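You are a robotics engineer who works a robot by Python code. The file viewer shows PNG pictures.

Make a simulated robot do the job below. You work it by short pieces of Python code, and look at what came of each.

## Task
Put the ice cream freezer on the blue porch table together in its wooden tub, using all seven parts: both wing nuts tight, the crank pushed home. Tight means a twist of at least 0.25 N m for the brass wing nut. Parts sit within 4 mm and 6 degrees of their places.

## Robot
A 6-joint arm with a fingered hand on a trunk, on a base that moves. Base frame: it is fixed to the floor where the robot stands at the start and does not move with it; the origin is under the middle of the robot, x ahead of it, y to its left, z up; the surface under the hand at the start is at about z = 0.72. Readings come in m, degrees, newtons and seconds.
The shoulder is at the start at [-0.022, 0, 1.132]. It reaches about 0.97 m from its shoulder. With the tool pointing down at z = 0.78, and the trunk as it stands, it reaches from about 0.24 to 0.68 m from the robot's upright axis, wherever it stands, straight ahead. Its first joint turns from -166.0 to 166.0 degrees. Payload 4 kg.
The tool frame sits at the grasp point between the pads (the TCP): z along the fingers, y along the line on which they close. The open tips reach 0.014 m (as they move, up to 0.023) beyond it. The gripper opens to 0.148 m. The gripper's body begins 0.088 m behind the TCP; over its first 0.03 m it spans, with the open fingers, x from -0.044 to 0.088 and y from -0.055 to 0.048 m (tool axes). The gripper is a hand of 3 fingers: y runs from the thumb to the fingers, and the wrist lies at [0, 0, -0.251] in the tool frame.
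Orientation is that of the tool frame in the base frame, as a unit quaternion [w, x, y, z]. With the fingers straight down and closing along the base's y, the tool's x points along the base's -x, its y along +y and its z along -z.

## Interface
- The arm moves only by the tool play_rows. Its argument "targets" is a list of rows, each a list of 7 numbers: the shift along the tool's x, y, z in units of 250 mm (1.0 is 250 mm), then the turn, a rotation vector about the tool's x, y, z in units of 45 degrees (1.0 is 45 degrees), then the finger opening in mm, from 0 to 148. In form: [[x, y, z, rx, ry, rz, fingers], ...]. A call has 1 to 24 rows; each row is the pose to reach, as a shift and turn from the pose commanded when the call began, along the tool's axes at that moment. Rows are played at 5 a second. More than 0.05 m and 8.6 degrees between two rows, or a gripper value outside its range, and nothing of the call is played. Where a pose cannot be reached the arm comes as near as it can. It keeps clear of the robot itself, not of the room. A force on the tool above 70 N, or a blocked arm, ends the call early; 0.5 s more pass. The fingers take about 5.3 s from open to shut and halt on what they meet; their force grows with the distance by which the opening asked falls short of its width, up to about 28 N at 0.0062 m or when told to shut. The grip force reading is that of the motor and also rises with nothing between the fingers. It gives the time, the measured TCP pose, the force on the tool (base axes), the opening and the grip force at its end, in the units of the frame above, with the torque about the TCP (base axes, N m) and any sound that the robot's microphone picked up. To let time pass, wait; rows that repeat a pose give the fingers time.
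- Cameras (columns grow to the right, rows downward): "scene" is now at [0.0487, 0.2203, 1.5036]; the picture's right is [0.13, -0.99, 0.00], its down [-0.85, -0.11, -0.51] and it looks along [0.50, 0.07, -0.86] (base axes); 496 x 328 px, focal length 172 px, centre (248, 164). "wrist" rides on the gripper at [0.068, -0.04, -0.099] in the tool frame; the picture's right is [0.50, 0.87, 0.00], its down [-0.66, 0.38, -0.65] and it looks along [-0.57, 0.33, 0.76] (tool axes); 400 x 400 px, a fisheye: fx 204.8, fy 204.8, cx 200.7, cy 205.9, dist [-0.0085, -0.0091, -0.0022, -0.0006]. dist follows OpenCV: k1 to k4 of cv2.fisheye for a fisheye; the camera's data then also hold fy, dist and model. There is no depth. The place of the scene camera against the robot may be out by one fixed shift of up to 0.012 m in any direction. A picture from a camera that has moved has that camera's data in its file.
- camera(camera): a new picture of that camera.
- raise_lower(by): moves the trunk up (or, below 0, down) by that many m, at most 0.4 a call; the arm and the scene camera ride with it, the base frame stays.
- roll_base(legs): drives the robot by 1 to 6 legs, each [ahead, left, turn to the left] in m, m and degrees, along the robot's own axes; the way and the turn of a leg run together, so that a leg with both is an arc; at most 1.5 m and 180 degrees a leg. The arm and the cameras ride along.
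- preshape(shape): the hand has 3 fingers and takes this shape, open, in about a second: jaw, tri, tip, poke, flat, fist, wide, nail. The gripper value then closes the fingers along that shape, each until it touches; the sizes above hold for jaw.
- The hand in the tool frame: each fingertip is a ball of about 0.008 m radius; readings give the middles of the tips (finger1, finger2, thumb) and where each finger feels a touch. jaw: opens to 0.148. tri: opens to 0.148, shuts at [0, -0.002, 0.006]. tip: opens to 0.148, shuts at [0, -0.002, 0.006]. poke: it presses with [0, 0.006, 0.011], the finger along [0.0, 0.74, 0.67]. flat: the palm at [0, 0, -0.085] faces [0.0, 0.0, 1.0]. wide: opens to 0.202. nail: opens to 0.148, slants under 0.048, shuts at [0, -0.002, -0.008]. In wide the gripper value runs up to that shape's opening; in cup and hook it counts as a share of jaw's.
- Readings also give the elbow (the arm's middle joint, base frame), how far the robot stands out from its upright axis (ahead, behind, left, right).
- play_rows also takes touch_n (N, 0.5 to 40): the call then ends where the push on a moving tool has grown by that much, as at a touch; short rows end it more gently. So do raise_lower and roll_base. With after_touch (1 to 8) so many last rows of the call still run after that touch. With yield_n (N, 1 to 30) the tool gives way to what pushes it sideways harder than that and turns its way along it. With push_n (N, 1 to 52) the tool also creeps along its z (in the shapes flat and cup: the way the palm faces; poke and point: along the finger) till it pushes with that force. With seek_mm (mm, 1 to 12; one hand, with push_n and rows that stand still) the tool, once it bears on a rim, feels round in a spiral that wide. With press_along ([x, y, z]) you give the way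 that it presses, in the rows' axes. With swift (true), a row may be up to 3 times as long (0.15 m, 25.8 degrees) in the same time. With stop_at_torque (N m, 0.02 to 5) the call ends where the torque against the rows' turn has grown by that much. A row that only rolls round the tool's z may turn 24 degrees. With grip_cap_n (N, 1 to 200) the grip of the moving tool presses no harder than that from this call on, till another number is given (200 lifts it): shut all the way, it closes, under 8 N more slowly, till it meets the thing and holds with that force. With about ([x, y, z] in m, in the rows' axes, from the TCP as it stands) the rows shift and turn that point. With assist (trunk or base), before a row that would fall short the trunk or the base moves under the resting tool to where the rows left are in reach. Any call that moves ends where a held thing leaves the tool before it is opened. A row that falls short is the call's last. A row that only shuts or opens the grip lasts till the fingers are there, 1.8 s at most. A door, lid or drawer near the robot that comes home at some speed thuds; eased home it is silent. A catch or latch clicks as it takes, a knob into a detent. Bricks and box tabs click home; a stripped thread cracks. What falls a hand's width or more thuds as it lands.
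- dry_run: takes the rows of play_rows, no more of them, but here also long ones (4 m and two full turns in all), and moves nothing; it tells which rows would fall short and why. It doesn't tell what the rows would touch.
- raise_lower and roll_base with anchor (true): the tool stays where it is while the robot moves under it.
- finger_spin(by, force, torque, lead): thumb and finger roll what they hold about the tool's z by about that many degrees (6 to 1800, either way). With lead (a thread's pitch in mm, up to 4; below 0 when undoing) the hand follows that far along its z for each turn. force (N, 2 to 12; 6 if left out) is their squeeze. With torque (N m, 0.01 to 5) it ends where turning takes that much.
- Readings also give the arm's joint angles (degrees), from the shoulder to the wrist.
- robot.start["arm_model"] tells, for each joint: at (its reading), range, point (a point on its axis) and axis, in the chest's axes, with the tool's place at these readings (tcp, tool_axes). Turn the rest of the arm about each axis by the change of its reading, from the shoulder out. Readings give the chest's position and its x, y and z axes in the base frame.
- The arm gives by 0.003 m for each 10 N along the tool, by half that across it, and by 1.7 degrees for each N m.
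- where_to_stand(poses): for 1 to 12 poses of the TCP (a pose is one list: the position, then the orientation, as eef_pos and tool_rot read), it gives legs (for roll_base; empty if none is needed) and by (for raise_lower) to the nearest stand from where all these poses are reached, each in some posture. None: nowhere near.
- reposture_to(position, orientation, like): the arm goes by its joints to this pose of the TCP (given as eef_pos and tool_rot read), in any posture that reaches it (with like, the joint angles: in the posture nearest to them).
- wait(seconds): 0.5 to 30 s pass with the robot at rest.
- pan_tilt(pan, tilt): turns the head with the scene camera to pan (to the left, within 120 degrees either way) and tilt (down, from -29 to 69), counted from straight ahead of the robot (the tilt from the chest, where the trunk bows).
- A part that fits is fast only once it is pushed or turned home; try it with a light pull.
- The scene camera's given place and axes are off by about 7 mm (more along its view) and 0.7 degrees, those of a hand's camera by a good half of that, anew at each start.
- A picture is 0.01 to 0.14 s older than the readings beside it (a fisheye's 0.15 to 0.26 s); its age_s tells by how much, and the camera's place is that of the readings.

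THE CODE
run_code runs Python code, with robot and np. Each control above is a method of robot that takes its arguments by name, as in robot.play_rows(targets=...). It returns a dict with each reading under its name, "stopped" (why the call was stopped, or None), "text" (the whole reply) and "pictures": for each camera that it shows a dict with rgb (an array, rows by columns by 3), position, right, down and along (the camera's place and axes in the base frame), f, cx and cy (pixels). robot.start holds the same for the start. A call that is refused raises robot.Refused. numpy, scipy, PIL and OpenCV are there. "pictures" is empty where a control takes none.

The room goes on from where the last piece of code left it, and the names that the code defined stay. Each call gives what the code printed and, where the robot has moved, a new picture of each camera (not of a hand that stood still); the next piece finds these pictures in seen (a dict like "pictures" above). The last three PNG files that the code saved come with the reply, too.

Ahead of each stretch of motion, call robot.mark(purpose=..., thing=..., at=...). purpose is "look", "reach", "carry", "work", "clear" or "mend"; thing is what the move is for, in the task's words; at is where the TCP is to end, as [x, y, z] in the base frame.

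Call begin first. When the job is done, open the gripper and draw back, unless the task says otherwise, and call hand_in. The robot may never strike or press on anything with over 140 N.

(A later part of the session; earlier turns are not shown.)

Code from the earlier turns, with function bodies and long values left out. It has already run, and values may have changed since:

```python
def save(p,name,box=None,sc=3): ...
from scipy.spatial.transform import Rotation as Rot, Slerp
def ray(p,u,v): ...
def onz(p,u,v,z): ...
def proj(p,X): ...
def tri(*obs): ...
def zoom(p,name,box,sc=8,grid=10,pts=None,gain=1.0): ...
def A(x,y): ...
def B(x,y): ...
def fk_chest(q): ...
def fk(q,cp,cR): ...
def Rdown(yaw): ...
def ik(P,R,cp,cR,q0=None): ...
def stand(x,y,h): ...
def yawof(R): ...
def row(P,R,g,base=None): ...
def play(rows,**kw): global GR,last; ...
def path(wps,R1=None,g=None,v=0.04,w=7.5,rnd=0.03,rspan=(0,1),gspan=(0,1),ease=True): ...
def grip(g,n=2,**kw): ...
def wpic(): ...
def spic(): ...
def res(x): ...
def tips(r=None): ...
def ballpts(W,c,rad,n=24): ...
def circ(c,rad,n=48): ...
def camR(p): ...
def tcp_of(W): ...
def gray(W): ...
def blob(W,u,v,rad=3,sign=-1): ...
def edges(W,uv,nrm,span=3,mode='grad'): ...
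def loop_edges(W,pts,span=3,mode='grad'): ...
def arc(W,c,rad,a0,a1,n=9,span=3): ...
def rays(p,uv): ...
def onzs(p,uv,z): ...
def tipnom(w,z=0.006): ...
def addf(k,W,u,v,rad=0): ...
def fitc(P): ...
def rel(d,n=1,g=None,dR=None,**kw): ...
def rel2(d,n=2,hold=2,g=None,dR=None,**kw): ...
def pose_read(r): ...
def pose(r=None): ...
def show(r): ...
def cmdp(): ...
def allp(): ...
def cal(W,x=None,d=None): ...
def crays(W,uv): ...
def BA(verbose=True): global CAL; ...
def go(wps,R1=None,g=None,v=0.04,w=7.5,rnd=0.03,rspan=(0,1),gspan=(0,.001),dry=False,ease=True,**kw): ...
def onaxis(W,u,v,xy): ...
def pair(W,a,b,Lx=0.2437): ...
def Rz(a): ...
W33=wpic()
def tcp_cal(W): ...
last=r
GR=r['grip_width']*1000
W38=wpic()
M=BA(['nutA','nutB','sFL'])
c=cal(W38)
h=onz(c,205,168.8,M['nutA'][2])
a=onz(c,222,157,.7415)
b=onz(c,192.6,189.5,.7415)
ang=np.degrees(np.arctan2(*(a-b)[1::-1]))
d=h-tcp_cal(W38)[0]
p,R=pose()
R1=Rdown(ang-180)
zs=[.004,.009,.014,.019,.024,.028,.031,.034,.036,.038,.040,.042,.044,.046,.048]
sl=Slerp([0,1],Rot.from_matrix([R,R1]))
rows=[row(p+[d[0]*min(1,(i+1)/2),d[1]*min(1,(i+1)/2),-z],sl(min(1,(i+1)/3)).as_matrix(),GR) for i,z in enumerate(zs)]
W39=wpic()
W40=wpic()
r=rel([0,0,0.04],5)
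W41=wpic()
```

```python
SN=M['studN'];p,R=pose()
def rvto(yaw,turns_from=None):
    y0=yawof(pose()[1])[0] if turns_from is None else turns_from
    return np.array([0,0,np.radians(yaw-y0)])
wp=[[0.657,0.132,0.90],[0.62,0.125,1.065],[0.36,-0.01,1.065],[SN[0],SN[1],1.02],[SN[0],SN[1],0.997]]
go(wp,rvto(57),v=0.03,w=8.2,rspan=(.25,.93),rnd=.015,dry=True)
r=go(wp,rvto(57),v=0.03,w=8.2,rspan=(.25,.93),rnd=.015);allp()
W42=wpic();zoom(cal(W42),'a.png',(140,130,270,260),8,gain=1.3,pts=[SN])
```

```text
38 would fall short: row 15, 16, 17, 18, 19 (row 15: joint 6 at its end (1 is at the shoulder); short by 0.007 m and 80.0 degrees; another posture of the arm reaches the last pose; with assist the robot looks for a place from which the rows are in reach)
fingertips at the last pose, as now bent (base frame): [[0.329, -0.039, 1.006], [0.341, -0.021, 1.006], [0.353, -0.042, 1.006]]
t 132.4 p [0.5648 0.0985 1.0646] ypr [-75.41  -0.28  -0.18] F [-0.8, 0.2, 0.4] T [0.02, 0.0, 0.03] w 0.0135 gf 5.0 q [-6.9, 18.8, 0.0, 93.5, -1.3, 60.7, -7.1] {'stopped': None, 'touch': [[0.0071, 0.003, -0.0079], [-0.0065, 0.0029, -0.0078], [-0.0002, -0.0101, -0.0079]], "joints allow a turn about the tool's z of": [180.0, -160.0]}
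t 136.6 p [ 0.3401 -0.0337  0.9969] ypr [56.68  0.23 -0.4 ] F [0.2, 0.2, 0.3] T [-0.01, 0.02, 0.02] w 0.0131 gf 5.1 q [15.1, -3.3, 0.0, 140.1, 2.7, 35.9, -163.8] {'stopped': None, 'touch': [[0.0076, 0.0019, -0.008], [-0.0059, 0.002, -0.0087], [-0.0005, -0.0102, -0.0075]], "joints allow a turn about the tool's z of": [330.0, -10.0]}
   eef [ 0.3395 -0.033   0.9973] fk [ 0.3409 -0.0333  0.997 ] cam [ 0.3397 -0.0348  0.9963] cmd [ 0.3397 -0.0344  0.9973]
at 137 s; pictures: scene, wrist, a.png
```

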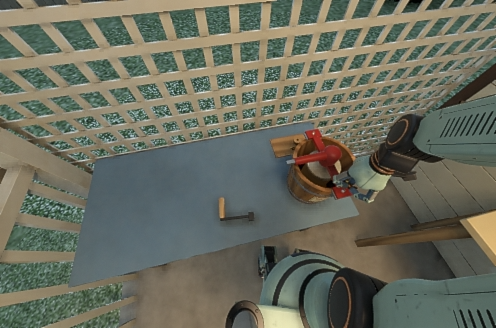

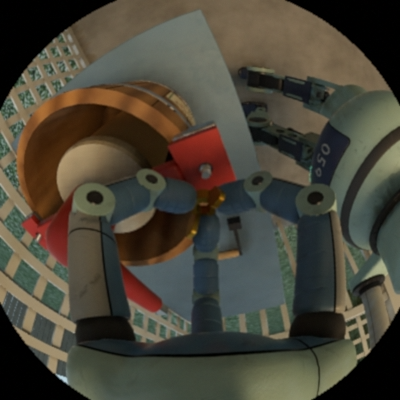

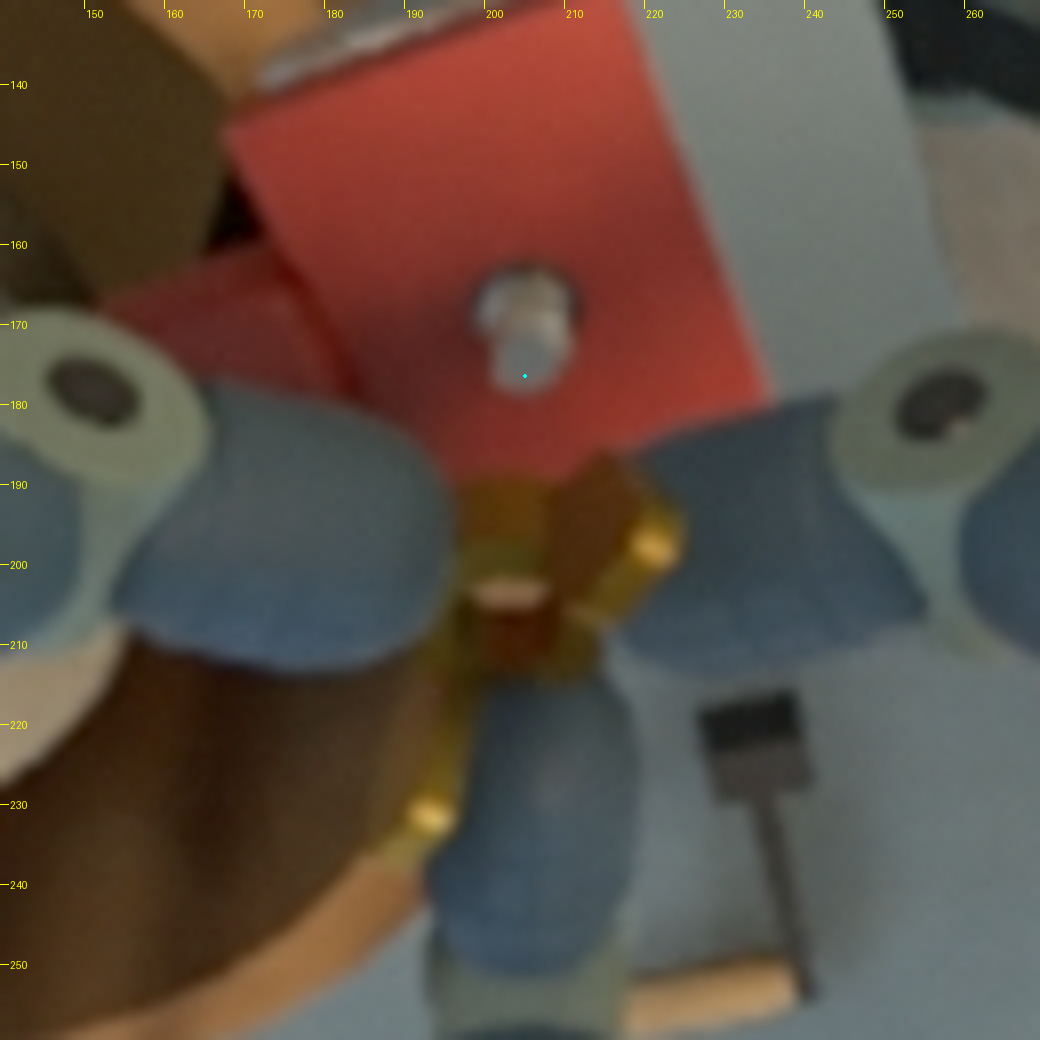

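```python
addf('studN',W42,205.3,174.6)
M=BA(['studN','studF'])
SN=M['studN']
def intool(W,u,v,z):
    p,R=tcp_cal(W);o,d=ray(cal(W),u,v);o=R.T@(o-p);d=R.T@d;return o+d*(z-o[2])/d[2]
nt=intool(W42,203.3,207.7,-.0076);print('nut in tool',nt)
pc,Rr=tcp_cal(W42);d=SN-(pc+Rr@nt);print(pc,d)
p,R=pose()
rows=[row(p+[d[0],d[1],-z],Rdown(57),GR) for z in (.005,.011,.017,.021)]
r=play(rows);allp()
W43=wpic();pc,Rr=tcp_cal(W43);zoom(cal(W43),'a.png',(170,160,240,230),14,gain=1.3,pts=[SN,pc+Rr@nt,np.r_[(pc+Rr@nt)[:2],SN[2]],np.r_[(pc+Rr@nt)[:2],0.958]])
```

```text
cal mm [-3.4932 -1.7355  1.3089] deg [0.3777 0.0538 0.1838] sd [0.3453 0.5933 0.6758] [0.0725 0.0769 0.0564] pic rms [0.3899 0.4226 0.4249 0.8637 0.8648 1.0272]
studN [ 0.3396 -0.0354  0.9671] sd [0.4 0.4 1. ] [0.4 1.  0.4 0.2 0.1 0.7 0.1]
studF [0.571  0.0421 0.9671] sd [0.4 0.4 0.9] [0.3 0.4 1.1 0.8 0.6 0.5 0.2]
nut in tool [-0.0002 -0.002  -0.0076]
[ 0.3397 -0.0346  0.9964] [-0.0018  0.0001 -0.0369]
t 137.8 p [ 0.3382 -0.0335  0.9746] ypr [57.22 -0.2  -0.04] F [-0.1, 0.3, -0.2] T [0.03, 0.0, 0.02] w 0.0131 gf 5.3 q [15.5, -0.1, 0.0, 141.5, 4.0, 31.7, -166.0] {'stopped': None, 'touch': [[0.0071, 0.0017, -0.0074], [-0.0072, 0.0021, -0.008], [0.0001, -0.0096, -0.0078]], "joints allow a turn about the tool's z of": [340.0, 0.0]}
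   eef [ 0.3381 -0.0329  0.9751] fk [ 0.3388 -0.0333  0.9749] cam [ 0.3378 -0.0343  0.9737] cmd [ 0.3377 -0.0344  0.9763]
at 138 s; pictures: scene, wrist, a.png
```

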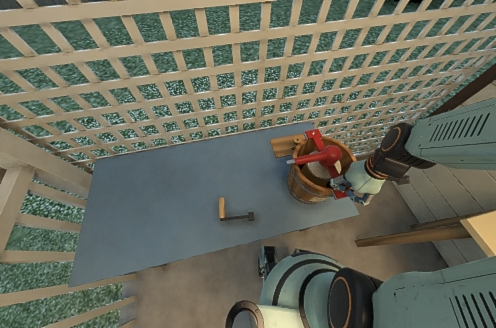

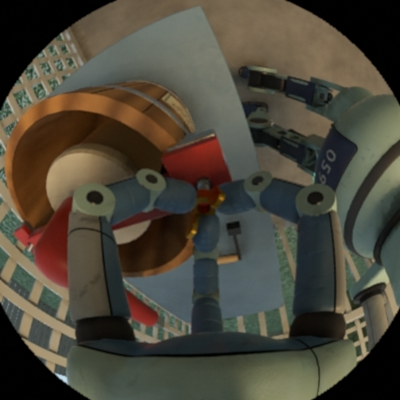

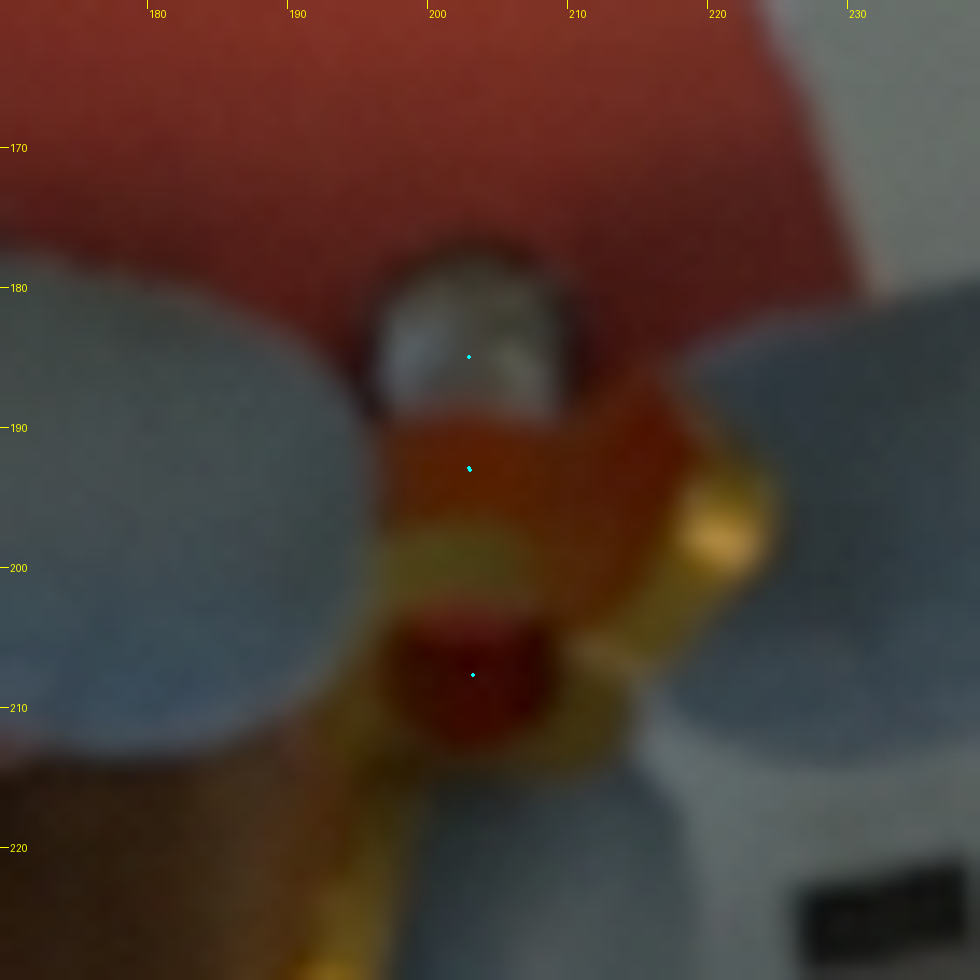

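```python
r=rel([0,0,-0.012],12,touch_n=2);allp();print(r['text'])
W44=wpic();pc,Rr=tcp_cal(W44);zoom(cal(W44),'a.png',(170,170,240,240),14,gain=1.5,pts=[SN,pc+Rr@nt])
```

```text
t 140.9 p [ 0.3382 -0.0334  0.9644] ypr [57.24 -0.17 -0.09] F [0.0, 1.0, 0.0] T [0.0, -0.03, -0.01] w 0.0132 gf 5.1 q [15.4, 1.5, 0.0, 142.1, 4.2, 29.4, -166.1] {'stopped': "stopped in row 12: the force on the tool changed by as much as was asked; the commanded pose now lies on the row's line, as far along as the tool got", 'touch': [[0.0065, 0.0016, -0.0079], [-0.0069, 0.0026, -0.0077], [-0.0009, -0.0101, -0.0084]], "joints allow a turn about the tool's z of": [340.0, 0.0]}
   eef [ 0.3376 -0.0336  0.9651] fk [ 0.3388 -0.0333  0.9645] cam [ 0.3383 -0.0333  0.9635] cmd [ 0.3377 -0.034   0.9643]
t: 140.9
eef_pos: [0.3376, -0.0336, 0.9651]
tool_rot: [0.002, -0.479, 0.878, 0.0]
wrist_force: [0.0, 1.0, 0.0]
ft_torque: [0.0, -0.03, -0.01]
grip_width: 0.0132
grip_force: 5.1
shape: nail
fingertips: [[0.0105, 0.0063, -0.0089], [-0.0113, 0.0062, -0.0077], [-0.0006, -0.0162, -0.0086]]
touch: [[0.0065, 0.0016, -0.0079], [-0.0069, 0.0026, -0.0077], [-0.0009, -0.0101, -0.0084]]
joint angles: [15.4, 1.5, 0.0, 142.1, 4.2, 29.4, -166.1]
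elbow: [0.1416, 0.0307, 1.4966]
joints allow a turn about the tool's z of: [340.0, 0.0]
trunk travel left (down, up): [-0.281, 0.036]
robot x, y, heading: [0.0723, 0.0383, 0.2]
stands out: [0.328, 0.273, 0.335, 0.26]
chest position: [0.0223, 0.0413, 1.1364]
chest axes: [[0.9921, 0.001, -0.1253], [-0.001, 1.0, 0.0], [0.1253, 0.0002, 0.9921]]
head pan, tilt: [5.0, 62.0]
stopped in row 12: the force on the tool changed by as much as was asked; the commanded pose now lies on the row's line, as far along as the tool got
at 141 s; pictures: scene, wrist, a.png
```

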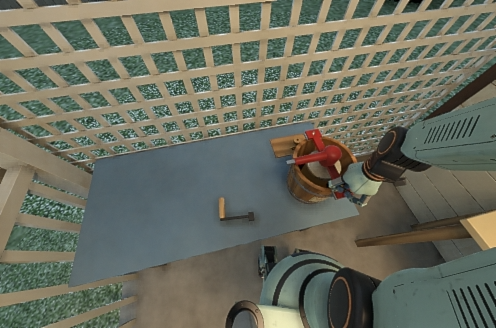

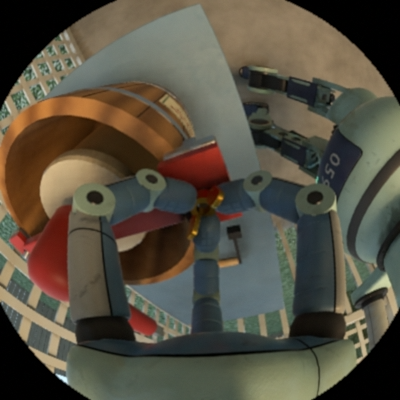

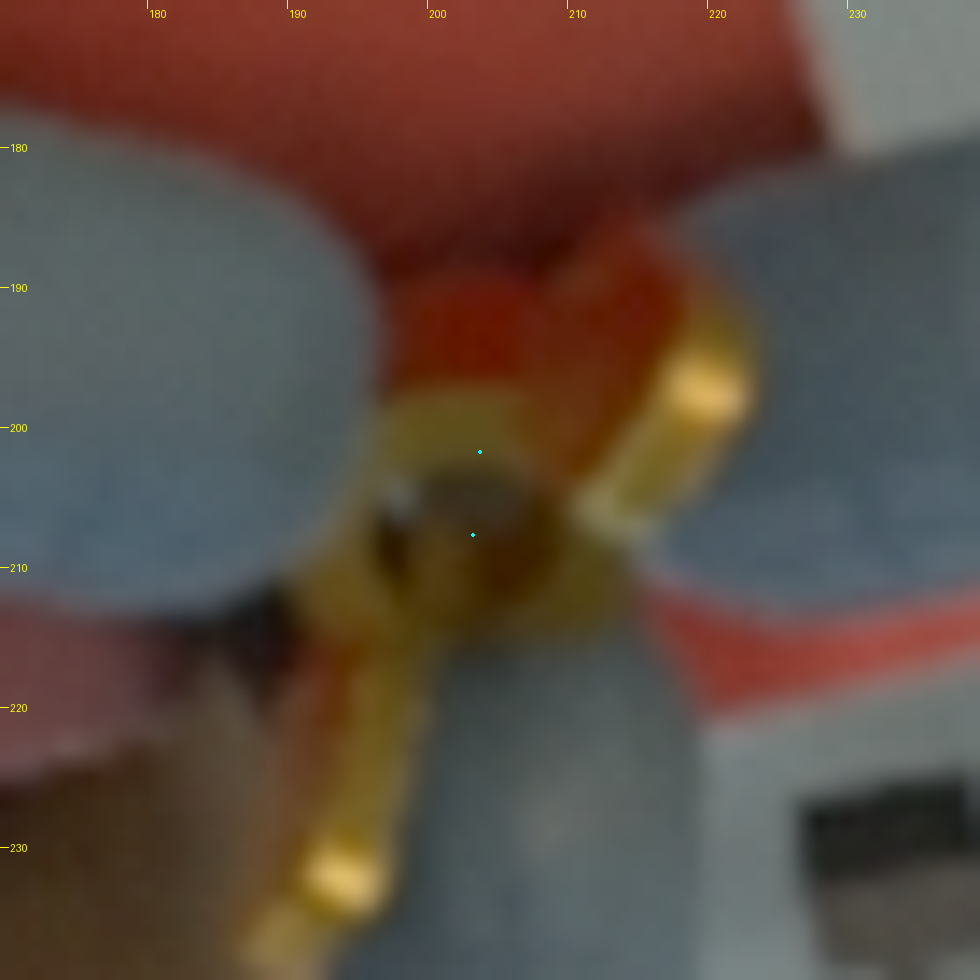

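```python
robot.mark(purpose="work",thing="wing nut",at=[0.339,-0.035,0.96])
rows=[[0,0,0,0,0,15*(i+1)/45,GR] for i in range(22)]
try:
    r=play(rows,about=[-0.0002,-0.002,0.0],push_n=2,stop_at_torque=0.2)
except robot.Refused as e: print(e)
allp();print(last['fingertips'])
W45=wpic();pc,Rr=tcp_cal(W45);zoom(cal(W45),'a.png',(170,170,240,240),14,gain=1.5,pts=[SN,pc+Rr@nt])
```

```text
t 145.9 p [ 0.3376 -0.0352  0.9627] ypr [87.2  -0.12  0.13] F [-1.8, -1.8, 0.7] T [0.05, -0.03, -0.01] w 0.0137 gf 4.7 q [15.6, 1.7, 0.0, 142.1, 4.2, 29.5, 163.7] {'stopped': None, 'touch': [[0.0063, 0.0014, -0.0084], [-0.0098, 0.0027, -0.0096], [-0.001, -0.0136, -0.0072]], "joints allow a turn about the tool's z of": [10.0, -330.0]}
   eef [ 0.3382 -0.0355  0.9625] fk [ 0.3375 -0.0342  0.9635] cam [ 0.337  -0.0358  0.9621] cmd [ 0.3373 -0.0352  0.9629]
[[0.0104, 0.0067, -0.0093], [-0.0097, 0.0066, -0.0093], [-0.0006, -0.0162, -0.0086]]
at 146 s; pictures: scene, wrist, a.png
```

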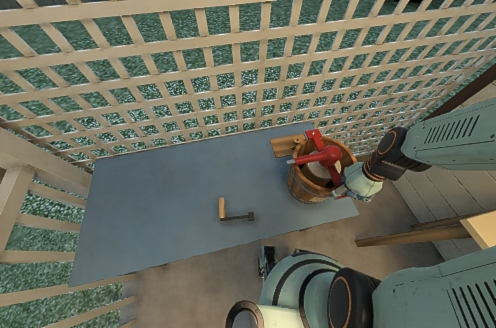

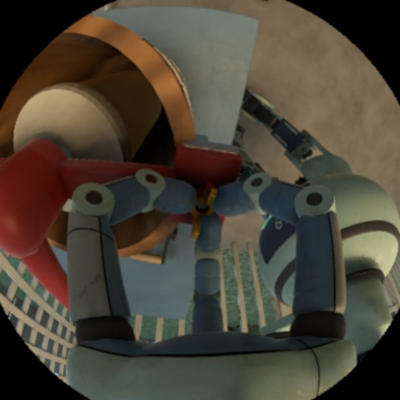

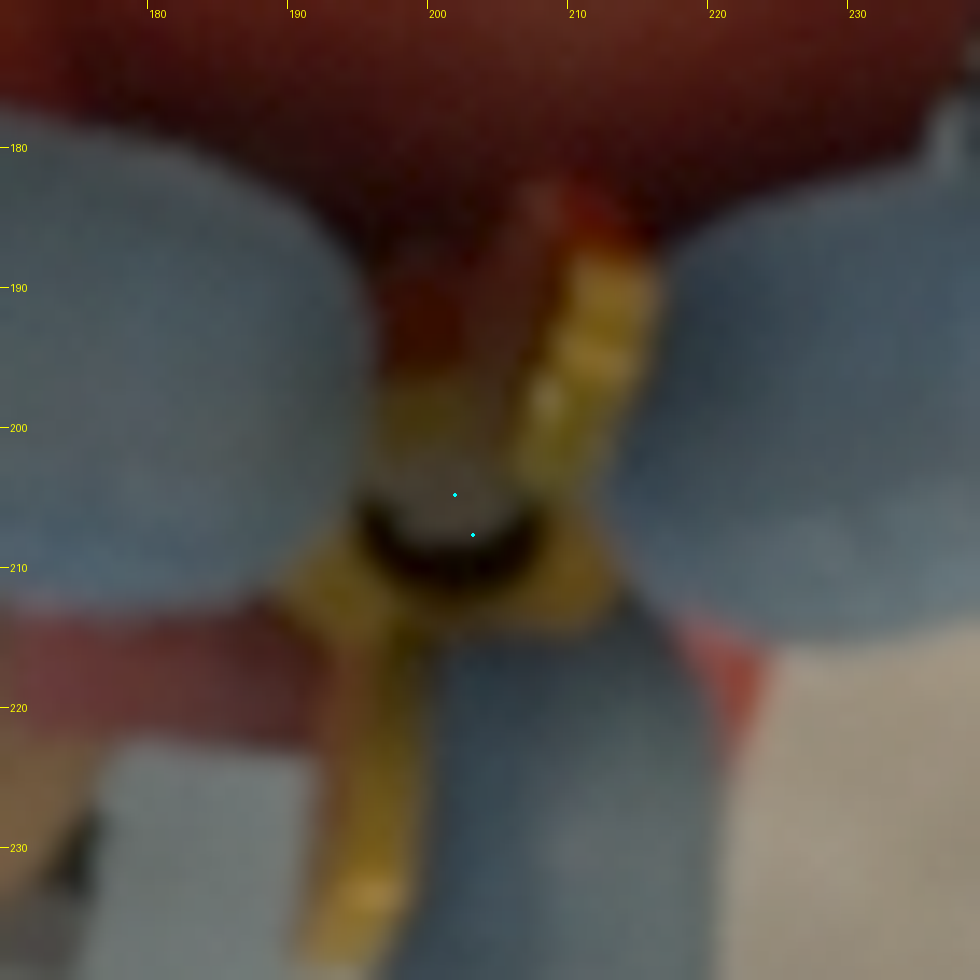

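```python
def rewind(back,shift=(0,0),lift=0.023,op=27,dz=0.0):
    n=int(np.ceil(back/23.9));sx,sy=shift[0]/.25,shift[1]/.25
    rows=[[0,0,0,0,0,0,op],[0,0,-lift*.5/.25,0,0,0,op],[sx,sy,-lift/.25,0,0,0,op],[sx,sy,-lift/.25,0,0,0,op]]
    rows+=[[sx,sy,-lift/.25,0,0,-back*(i+1)/n/45,op] for i in range(n)]
    rows+=[[sx,sy,(-lift*k+dz)/.25,0,0,-back/45,op] for k in(1,.7,.3,0)]
    return play(rows)
def wingang(W,a,b,z=-0.0155):
    A_=intool(W,*a,z);B_=intool(W,*b,z);d=A_-B_;return np.degrees(np.arctan2(d[1],d[0])),(A_+B_)/2
print(wingang(W45,(213.5,191),(194.5,236)),wingang(W42,(222.5,195),(190.5,235)),intool(W45,201.7,207,-.0076))
r=rewind(312,shift=(0.0005,-0.002));allp()
W46=wpic();pc,Rr=tcp_cal(W46);zoom(cal(W46),'a.png',(150,160,260,260),10,gain=1.5,pts=[SN,pc+Rr@[0,0,-.0076]])
```

```text
(np.float64(-13.237982241288298), array([ 0.0004, -0.0026, -0.0155])) (np.float64(-0.3991915354888228), array([ 0.0003, -0.0012, -0.0155])) [-0.0002 -0.0031 -0.0076]
t 151.3 p [ 0.3393 -0.0353  0.9624] ypr [39.04  0.04  0.26] F [-0.5, -0.8, -0.1] T [-0.03, 0.02, -0.03] w 0.0276 gf 0.1 q [15.5, 2.2, 0.0, 141.6, 4.0, 29.6, -147.9] {'stopped': None, "joints allow a turn about the tool's z of": [320.0, -20.0]}
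   eef [ 0.3389 -0.0349  0.9622] fk [ 0.3402 -0.0348  0.9626] cam [ 0.3387 -0.0362  0.9625] cmd [ 0.3398 -0.0356  0.963 ]
at 151 s; pictures: scene, wrist, a.png
```

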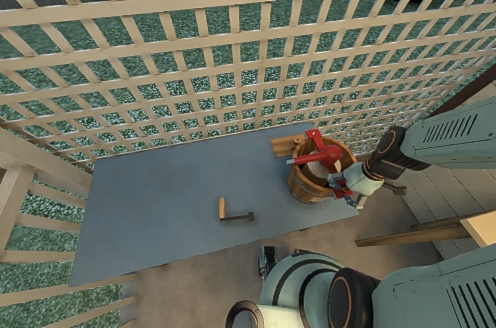

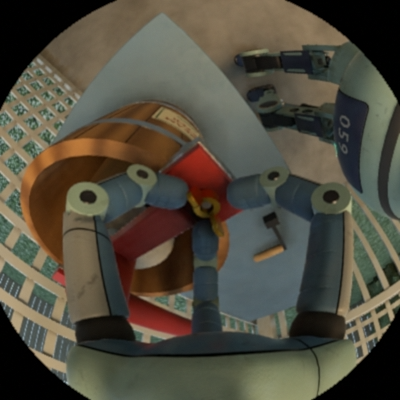

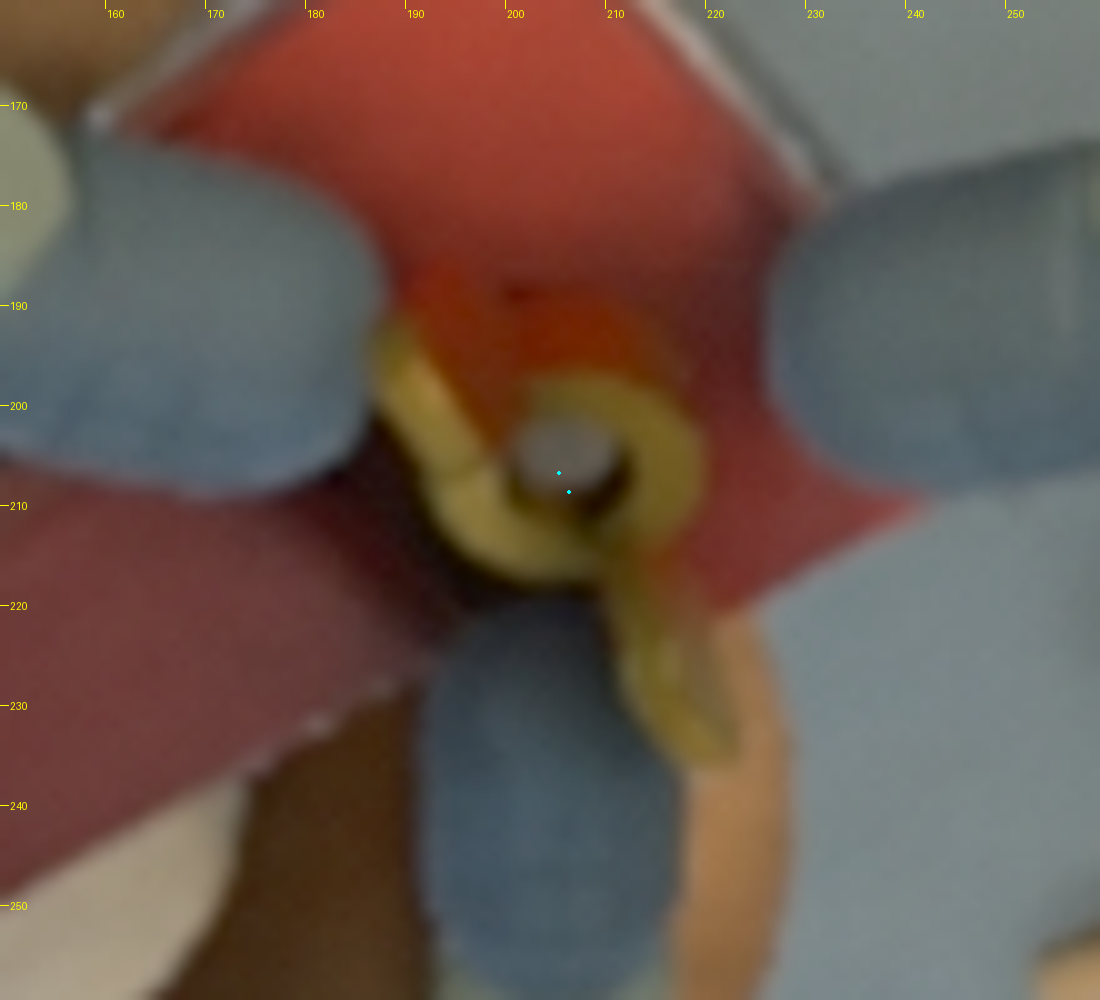

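```python
def stroke(deg,step=18,lead=0.0013,tq=0.15,cap=6):
    r=grip(0,1,grip_cap_n=cap)
    n=int(np.ceil(deg/step))
    return play([[0,0,lead*deg/360*(i+1)/n/.25,0,0,deg*(i+1)/n/45,0] for i in range(n)],stop_at_torque=tq)
r=stroke(312);allp();print(last['fingertips'])
W47=wpic();pc,Rr=tcp_cal(W47);zoom(cal(W47),'a.png',(150,160,260,260),10,gain=1.5,pts=[SN,pc+Rr@[0,0,-.0076]])
```

```text
t 152.6 p [ 0.3393 -0.0348  0.9622] ypr [39.06  0.05  0.16] F [0.8, 1.1, 0.6] T [-0.05, 0.03, 0.01] w 0.0165 gf 4.4 q [15.4, 2.2, 0.0, 141.7, 3.9, 29.4, -147.8] {'stopped': None, 'mean force': [0.9, 0.49, 0.2], 'touch': [[0.0065, 0.0038, -0.0082], [-0.008, 0.0064, -0.0077], [0.0057, -0.0138, -0.0089]], "joints allow a turn about the tool's z of": [320.0, -20.0]}
t 156.7 p [ 0.34   -0.0345  0.9622] ypr [87.24 -0.3   0.05] F [0.5, 3.2, 3.1] T [-0.01, -0.08, 0.05] w 0.0158 gf 5.8 q [15.6, 2.1, 0.0, 141.7, 4.5, 29.4, 163.4] {'stopped': None, 'touch': [[0.0068, 0.0032, -0.0084], [-0.007, 0.0052, -0.0081], [0.0021, -0.0156, -0.0053]], "joints allow a turn about the tool's z of": [10.0, -330.0]}
   eef [ 0.3397 -0.0344  0.962 ] fk [ 0.3406 -0.034   0.9629] cam [ 0.3397 -0.035   0.9616] cmd [ 0.3393 -0.0354  0.9618]
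[[0.013, 0.0056, -0.0089], [-0.0122, 0.0054, -0.0098], [-0.0004, -0.016, -0.0098]]
at 157 s; pictures: scene, wrist, a.png
```

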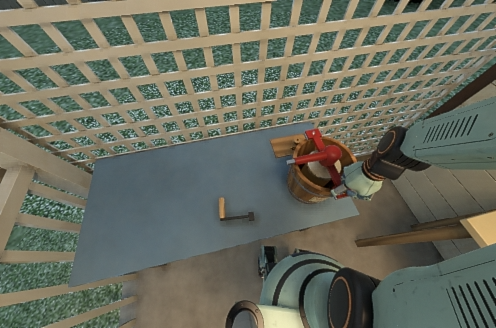

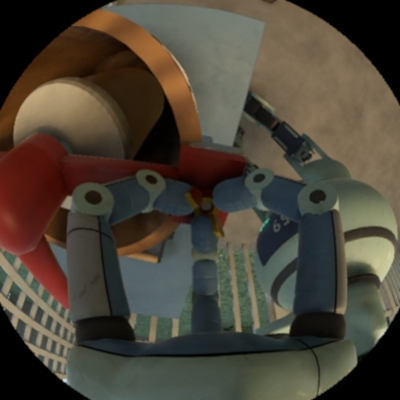

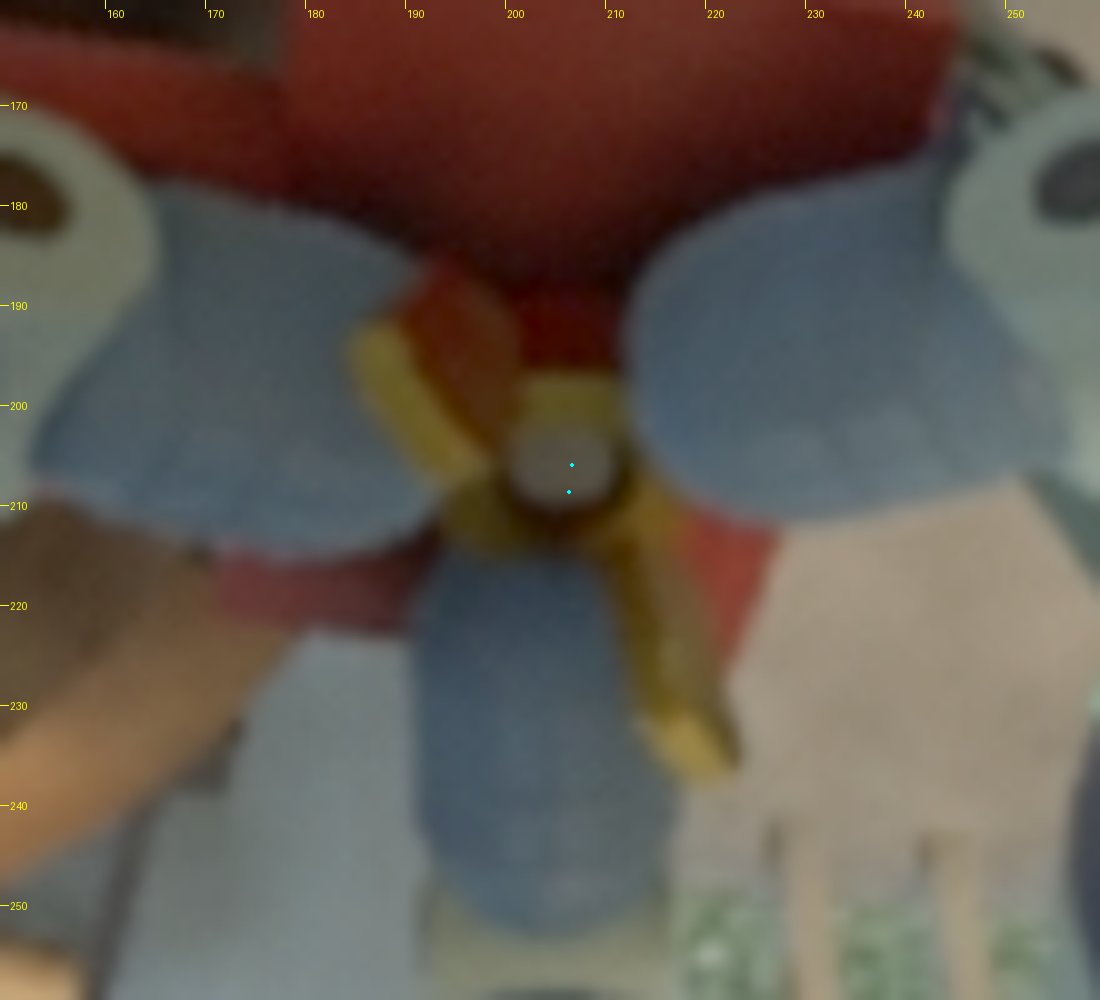

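```python
print(wingang(W47,(187,194),(220.5,236)))
r=rewind(303)
r=stroke(306,lead=0.001);allp()
W48=wpic();pc,Rr=tcp_cal(W48);zoom(cal(W48),'a.png',(150,160,260,260),10,gain=1.5,pts=[SN,pc+Rr@[0,0,-.0076]])
```

```text
(np.float64(-60.58675941585155), array([ 0.0002, -0.001 , -0.0155]))
t 162.4 p [ 0.3397 -0.0356  0.9642] ypr [30.26 -0.35  0.02] F [1.2, 1.9, 3.8] T [0.06, -0.06, 0.01] w 0.0291 gf 0.1 q [15.8, 1.8, 0.0, 141.8, 4.5, 29.3, -139.9] {'stopped': None, 'touch': [None, [-0.0221, 0.0072, -0.0027], None], "joints allow a turn about the tool's z of": [310.0, -30.0]}
t 163.9 p [ 0.3386 -0.0359  0.9625] ypr [30.23  0.07  0.25] F [-2.4, -0.5, 0.1] T [-0.03, -0.03, 0.0] w 0.0119 gf 4.7 q [15.7, 2.1, 0.0, 141.7, 4.2, 29.6, -139.4] {'stopped': None, 'mean force': [-0.56, -0.46, 1.76], 'touch': [[0.0066, 0.0029, -0.0085], [-0.0092, 0.0042, -0.0083], [-0.0029, -0.0088, -0.0077]], "joints allow a turn about the tool's z of": [310.0, -30.0]}
t 167.8 p [ 0.3414 -0.0366  0.9619] ypr [83.97 -0.09 -0.23] F [1.2, -3.0, 4.7] T [0.01, 0.0, 0.05] w 0.012 gf 6.1 q [15.6, 2.2, 0.0, 141.6, 4.2, 29.1, 166.9] {'stopped': None, 'touch': [[0.006, 0.0054, -0.007], [-0.0076, 0.0053, -0.0065], [-0.0013, -0.0112, -0.0055]], "joints allow a turn about the tool's z of": [0.0, -340.0]}
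   eef [ 0.3413 -0.0359  0.9618] fk [ 0.3421 -0.0359  0.9627] cam [ 0.3409 -0.038   0.9613] cmd [ 0.3393 -0.0353  0.9608]
at 168 s; pictures: scene, wrist, a.png
```

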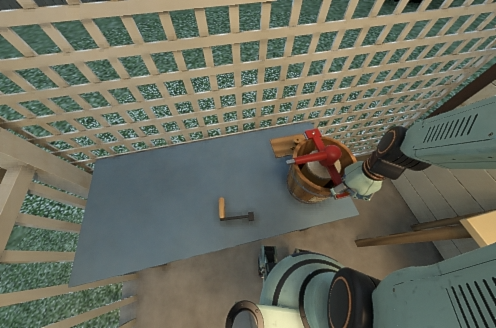

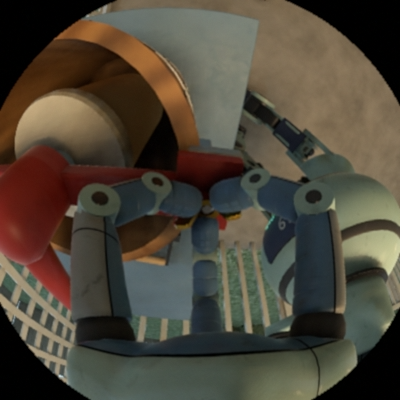

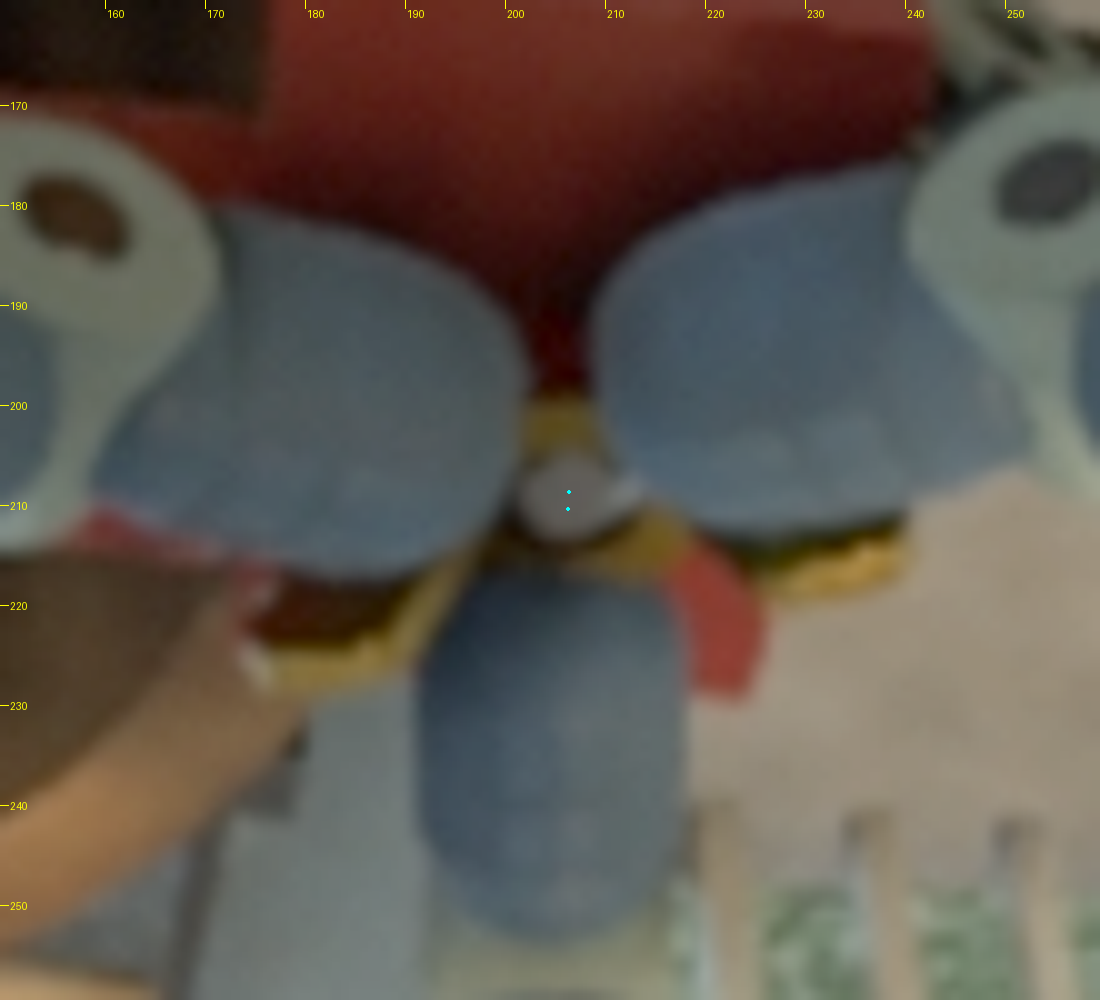

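```python
U=np.array([np.cos(np.radians(18.5)),np.sin(np.radians(18.5)),0]);V=np.array([-U[1],U[0],0]);Z=np.array([0,0,1.])
SC=(M['studN']+M['studF'])/2
def F(a,b,z): return np.r_[(SC+a*U+b*V)[:2],z]
pts=[F(-.106,b,z) for b in(-.012,.012) for z in(.949,.957,.965)]+[F(a,b,.957) for a in(-.106,-.14) for b in(-.026,.026)]+[F(-.07,b,z) for b in(-.012,.012) for z in(.949,.957,.965)]
zoom(cal(W42),'a.png',(110,120,250,230),9,gain=1.7,pts=pts);zoom(cal(W33),'b.png',(70,105,170,175),12,gain=1.2,pts=pts);zoom(cal(W48),'c.png',(100,130,270,250),7,gain=1.9,pts=pts)
print(wingang(W48,(238,215),(175,226)))
```

```text
(np.float64(46.41640834621406), array([-0.0021,  0.0007, -0.0155]))
at 168 s; pictures: a.png, b.png, c.png
```

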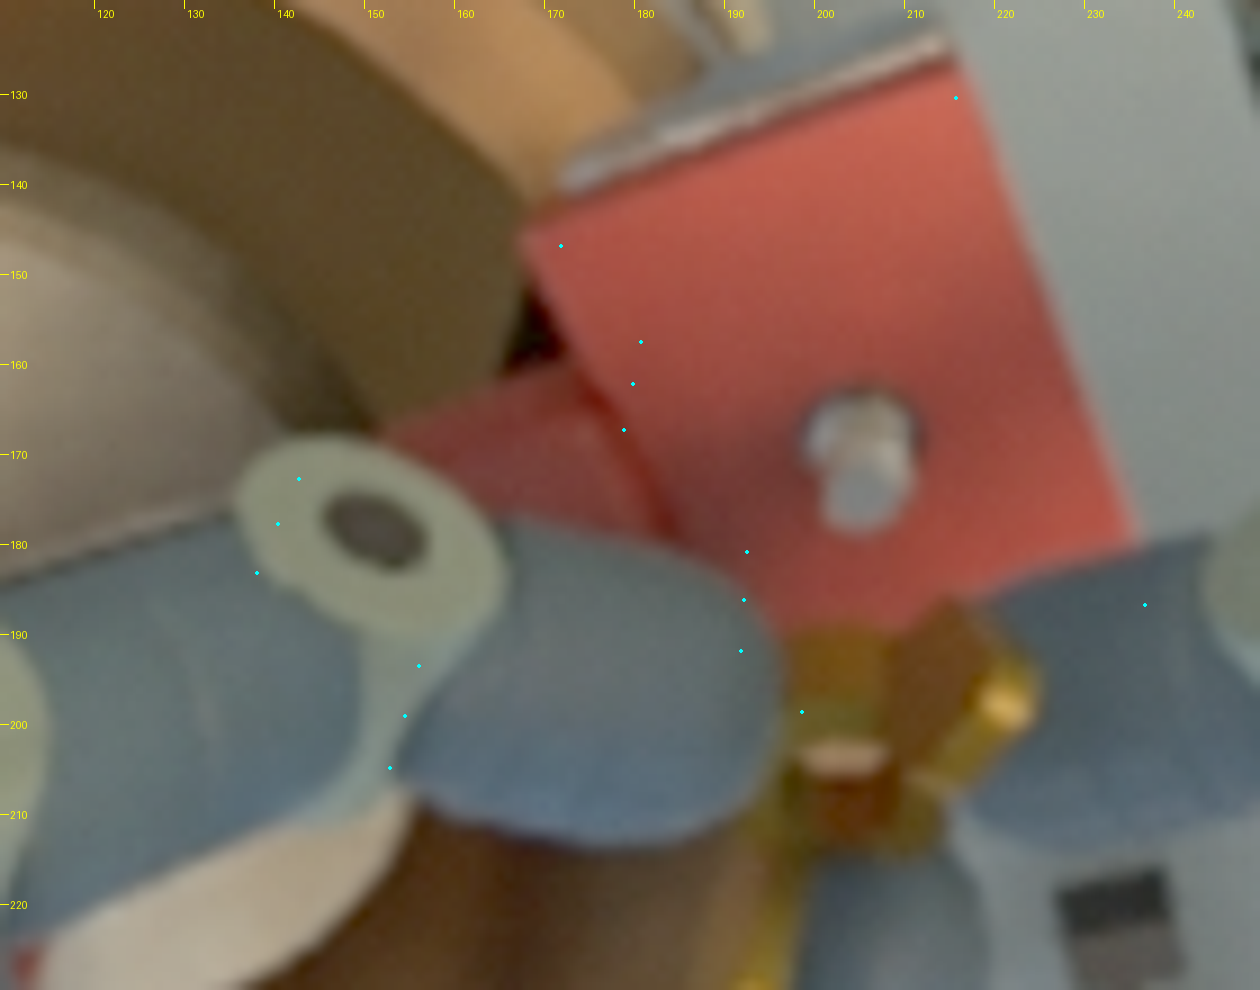

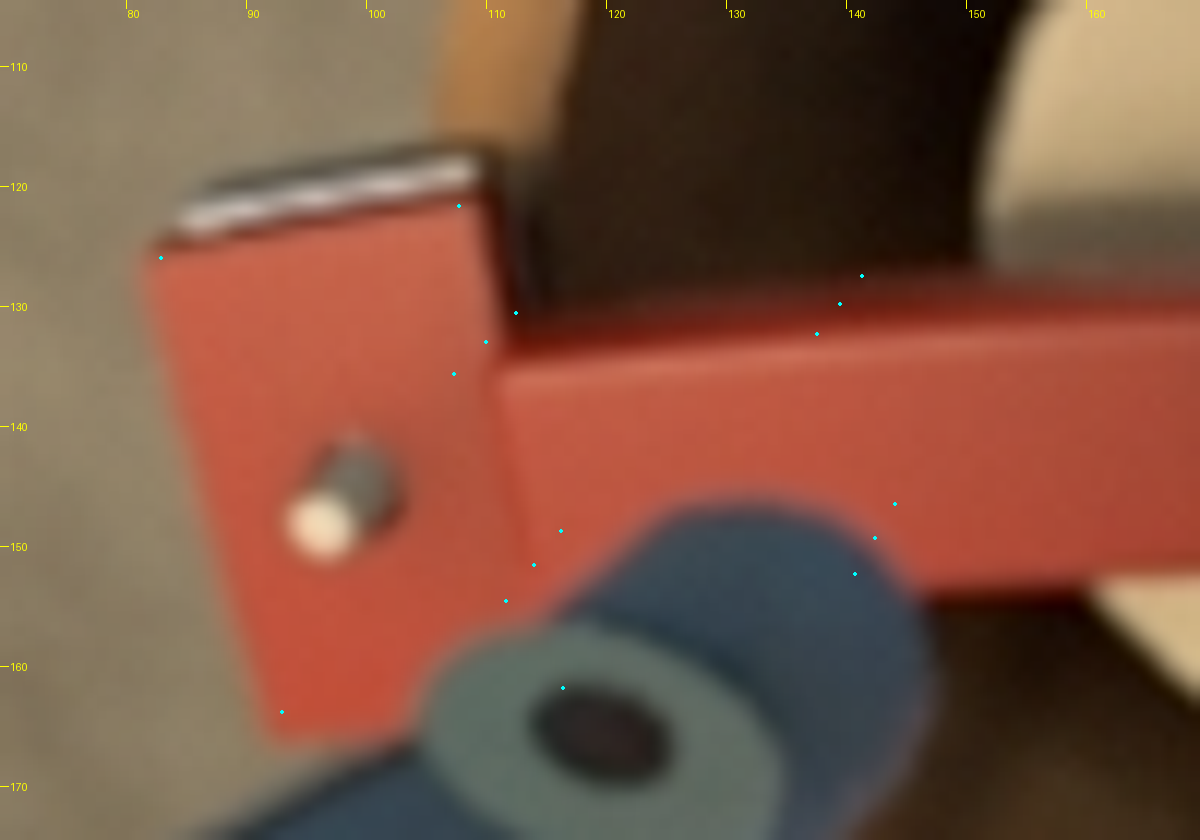

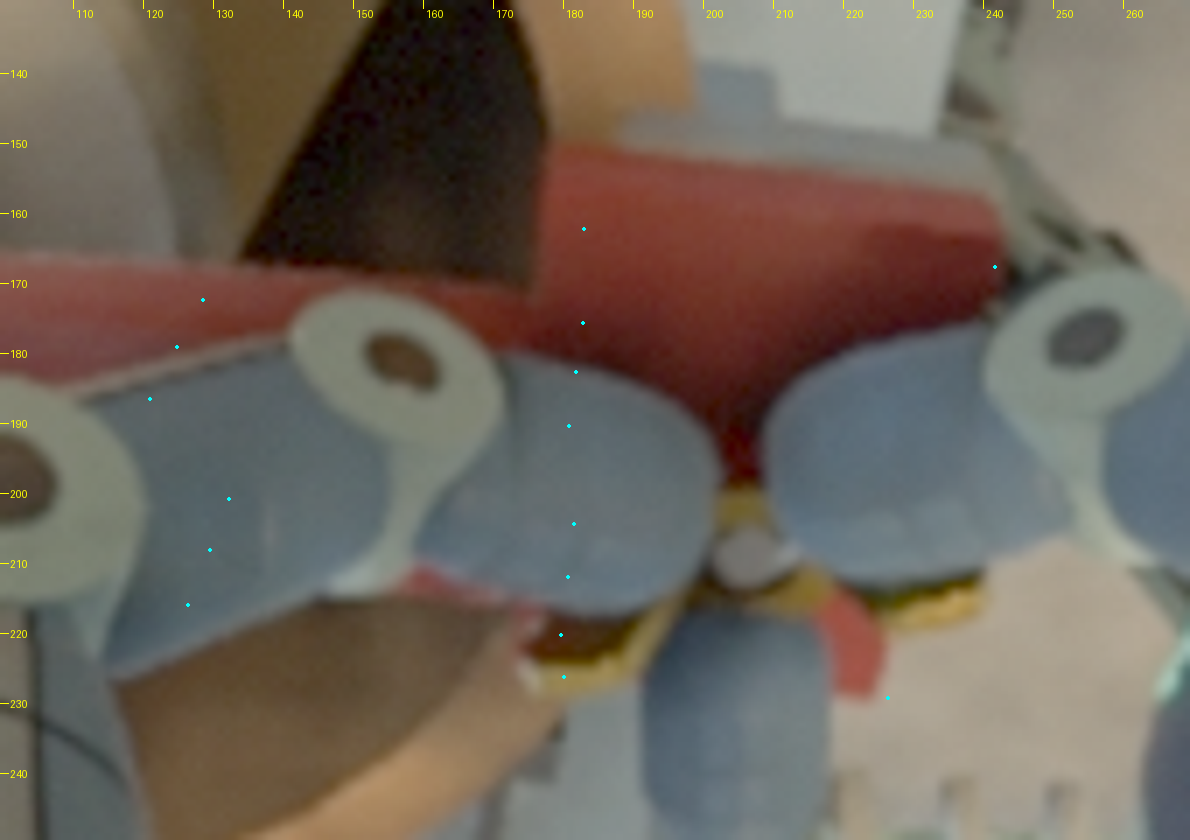

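```python
r=rewind(314,dz=-0.0012,op=26)
W49=wpic()
r=stroke(314,lead=0.0,step=15);allp()
W50=wpic();pc,Rr=tcp_cal(W50);zoom(cal(W49),'a.png',(150,160,260,260),8,gain=1.5);zoom(cal(W50),'b.png',(150,160,260,260),10,gain=1.5,pts=[SN,pc+Rr@[0,0,-.0076]])
```

```text
t 173.6 p [ 0.3387 -0.0357  0.9613] ypr [38.26 -0.07  0.33] F [1.4, -1.4, 0.0] T [-0.03, -0.01, 0.0] w 0.0268 gf 0.1 q [15.7, 2.2, 0.0, 141.7, 4.5, 29.4, -147.7] {'stopped': None, "joints allow a turn about the tool's z of": [320.0, -20.0]}
t 175.1 p [ 0.3377 -0.035   0.9619] ypr [38.22 -0.07  0.25] F [-3.0, 2.3, 0.3] T [-0.05, 0.01, -0.03] w 0.0119 gf 6.4 q [15.7, 2.1, 0.0, 141.9, 4.4, 29.3, -147.6] {'stopped': None, 'mean force': [-1.58, 0.87, 0.47], 'touch': [[0.0063, 0.0031, -0.0073], [-0.008, 0.0036, -0.0082], [-0.0017, -0.0092, -0.0085]], "joints allow a turn about the tool's z of": [320.0, -20.0]}
t 177.9 p [ 0.3428 -0.0333  0.9645] ypr [-114.21    0.62    0.31] F [3.1, 3.6, 0.8] T [0.04, 0.01, -0.02] w 0.0113 gf 6.4 q [15.4, 1.8, 0.0, 141.5, 5.0, 29.4, 4.6] {'stopped': 'stopped in row 12: the torque grew by the amount asked; the commanded pose is now the measured one', 'touch': [[0.0044, 0.0045, -0.0044], [-0.0086, 0.0028, -0.0037], [-0.0034, -0.0097, -0.0018]], "joints allow a turn about the tool's z of": [170.0, -170.0]}
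   eef [ 0.3435 -0.0342  0.964 ] fk [ 0.3441 -0.0324  0.965 ] cam [ 0.3408 -0.0334  0.9643] cmd [ 0.341  -0.0338  0.9642]
at 178 s; pictures: scene, wrist, a.png, b.png
```

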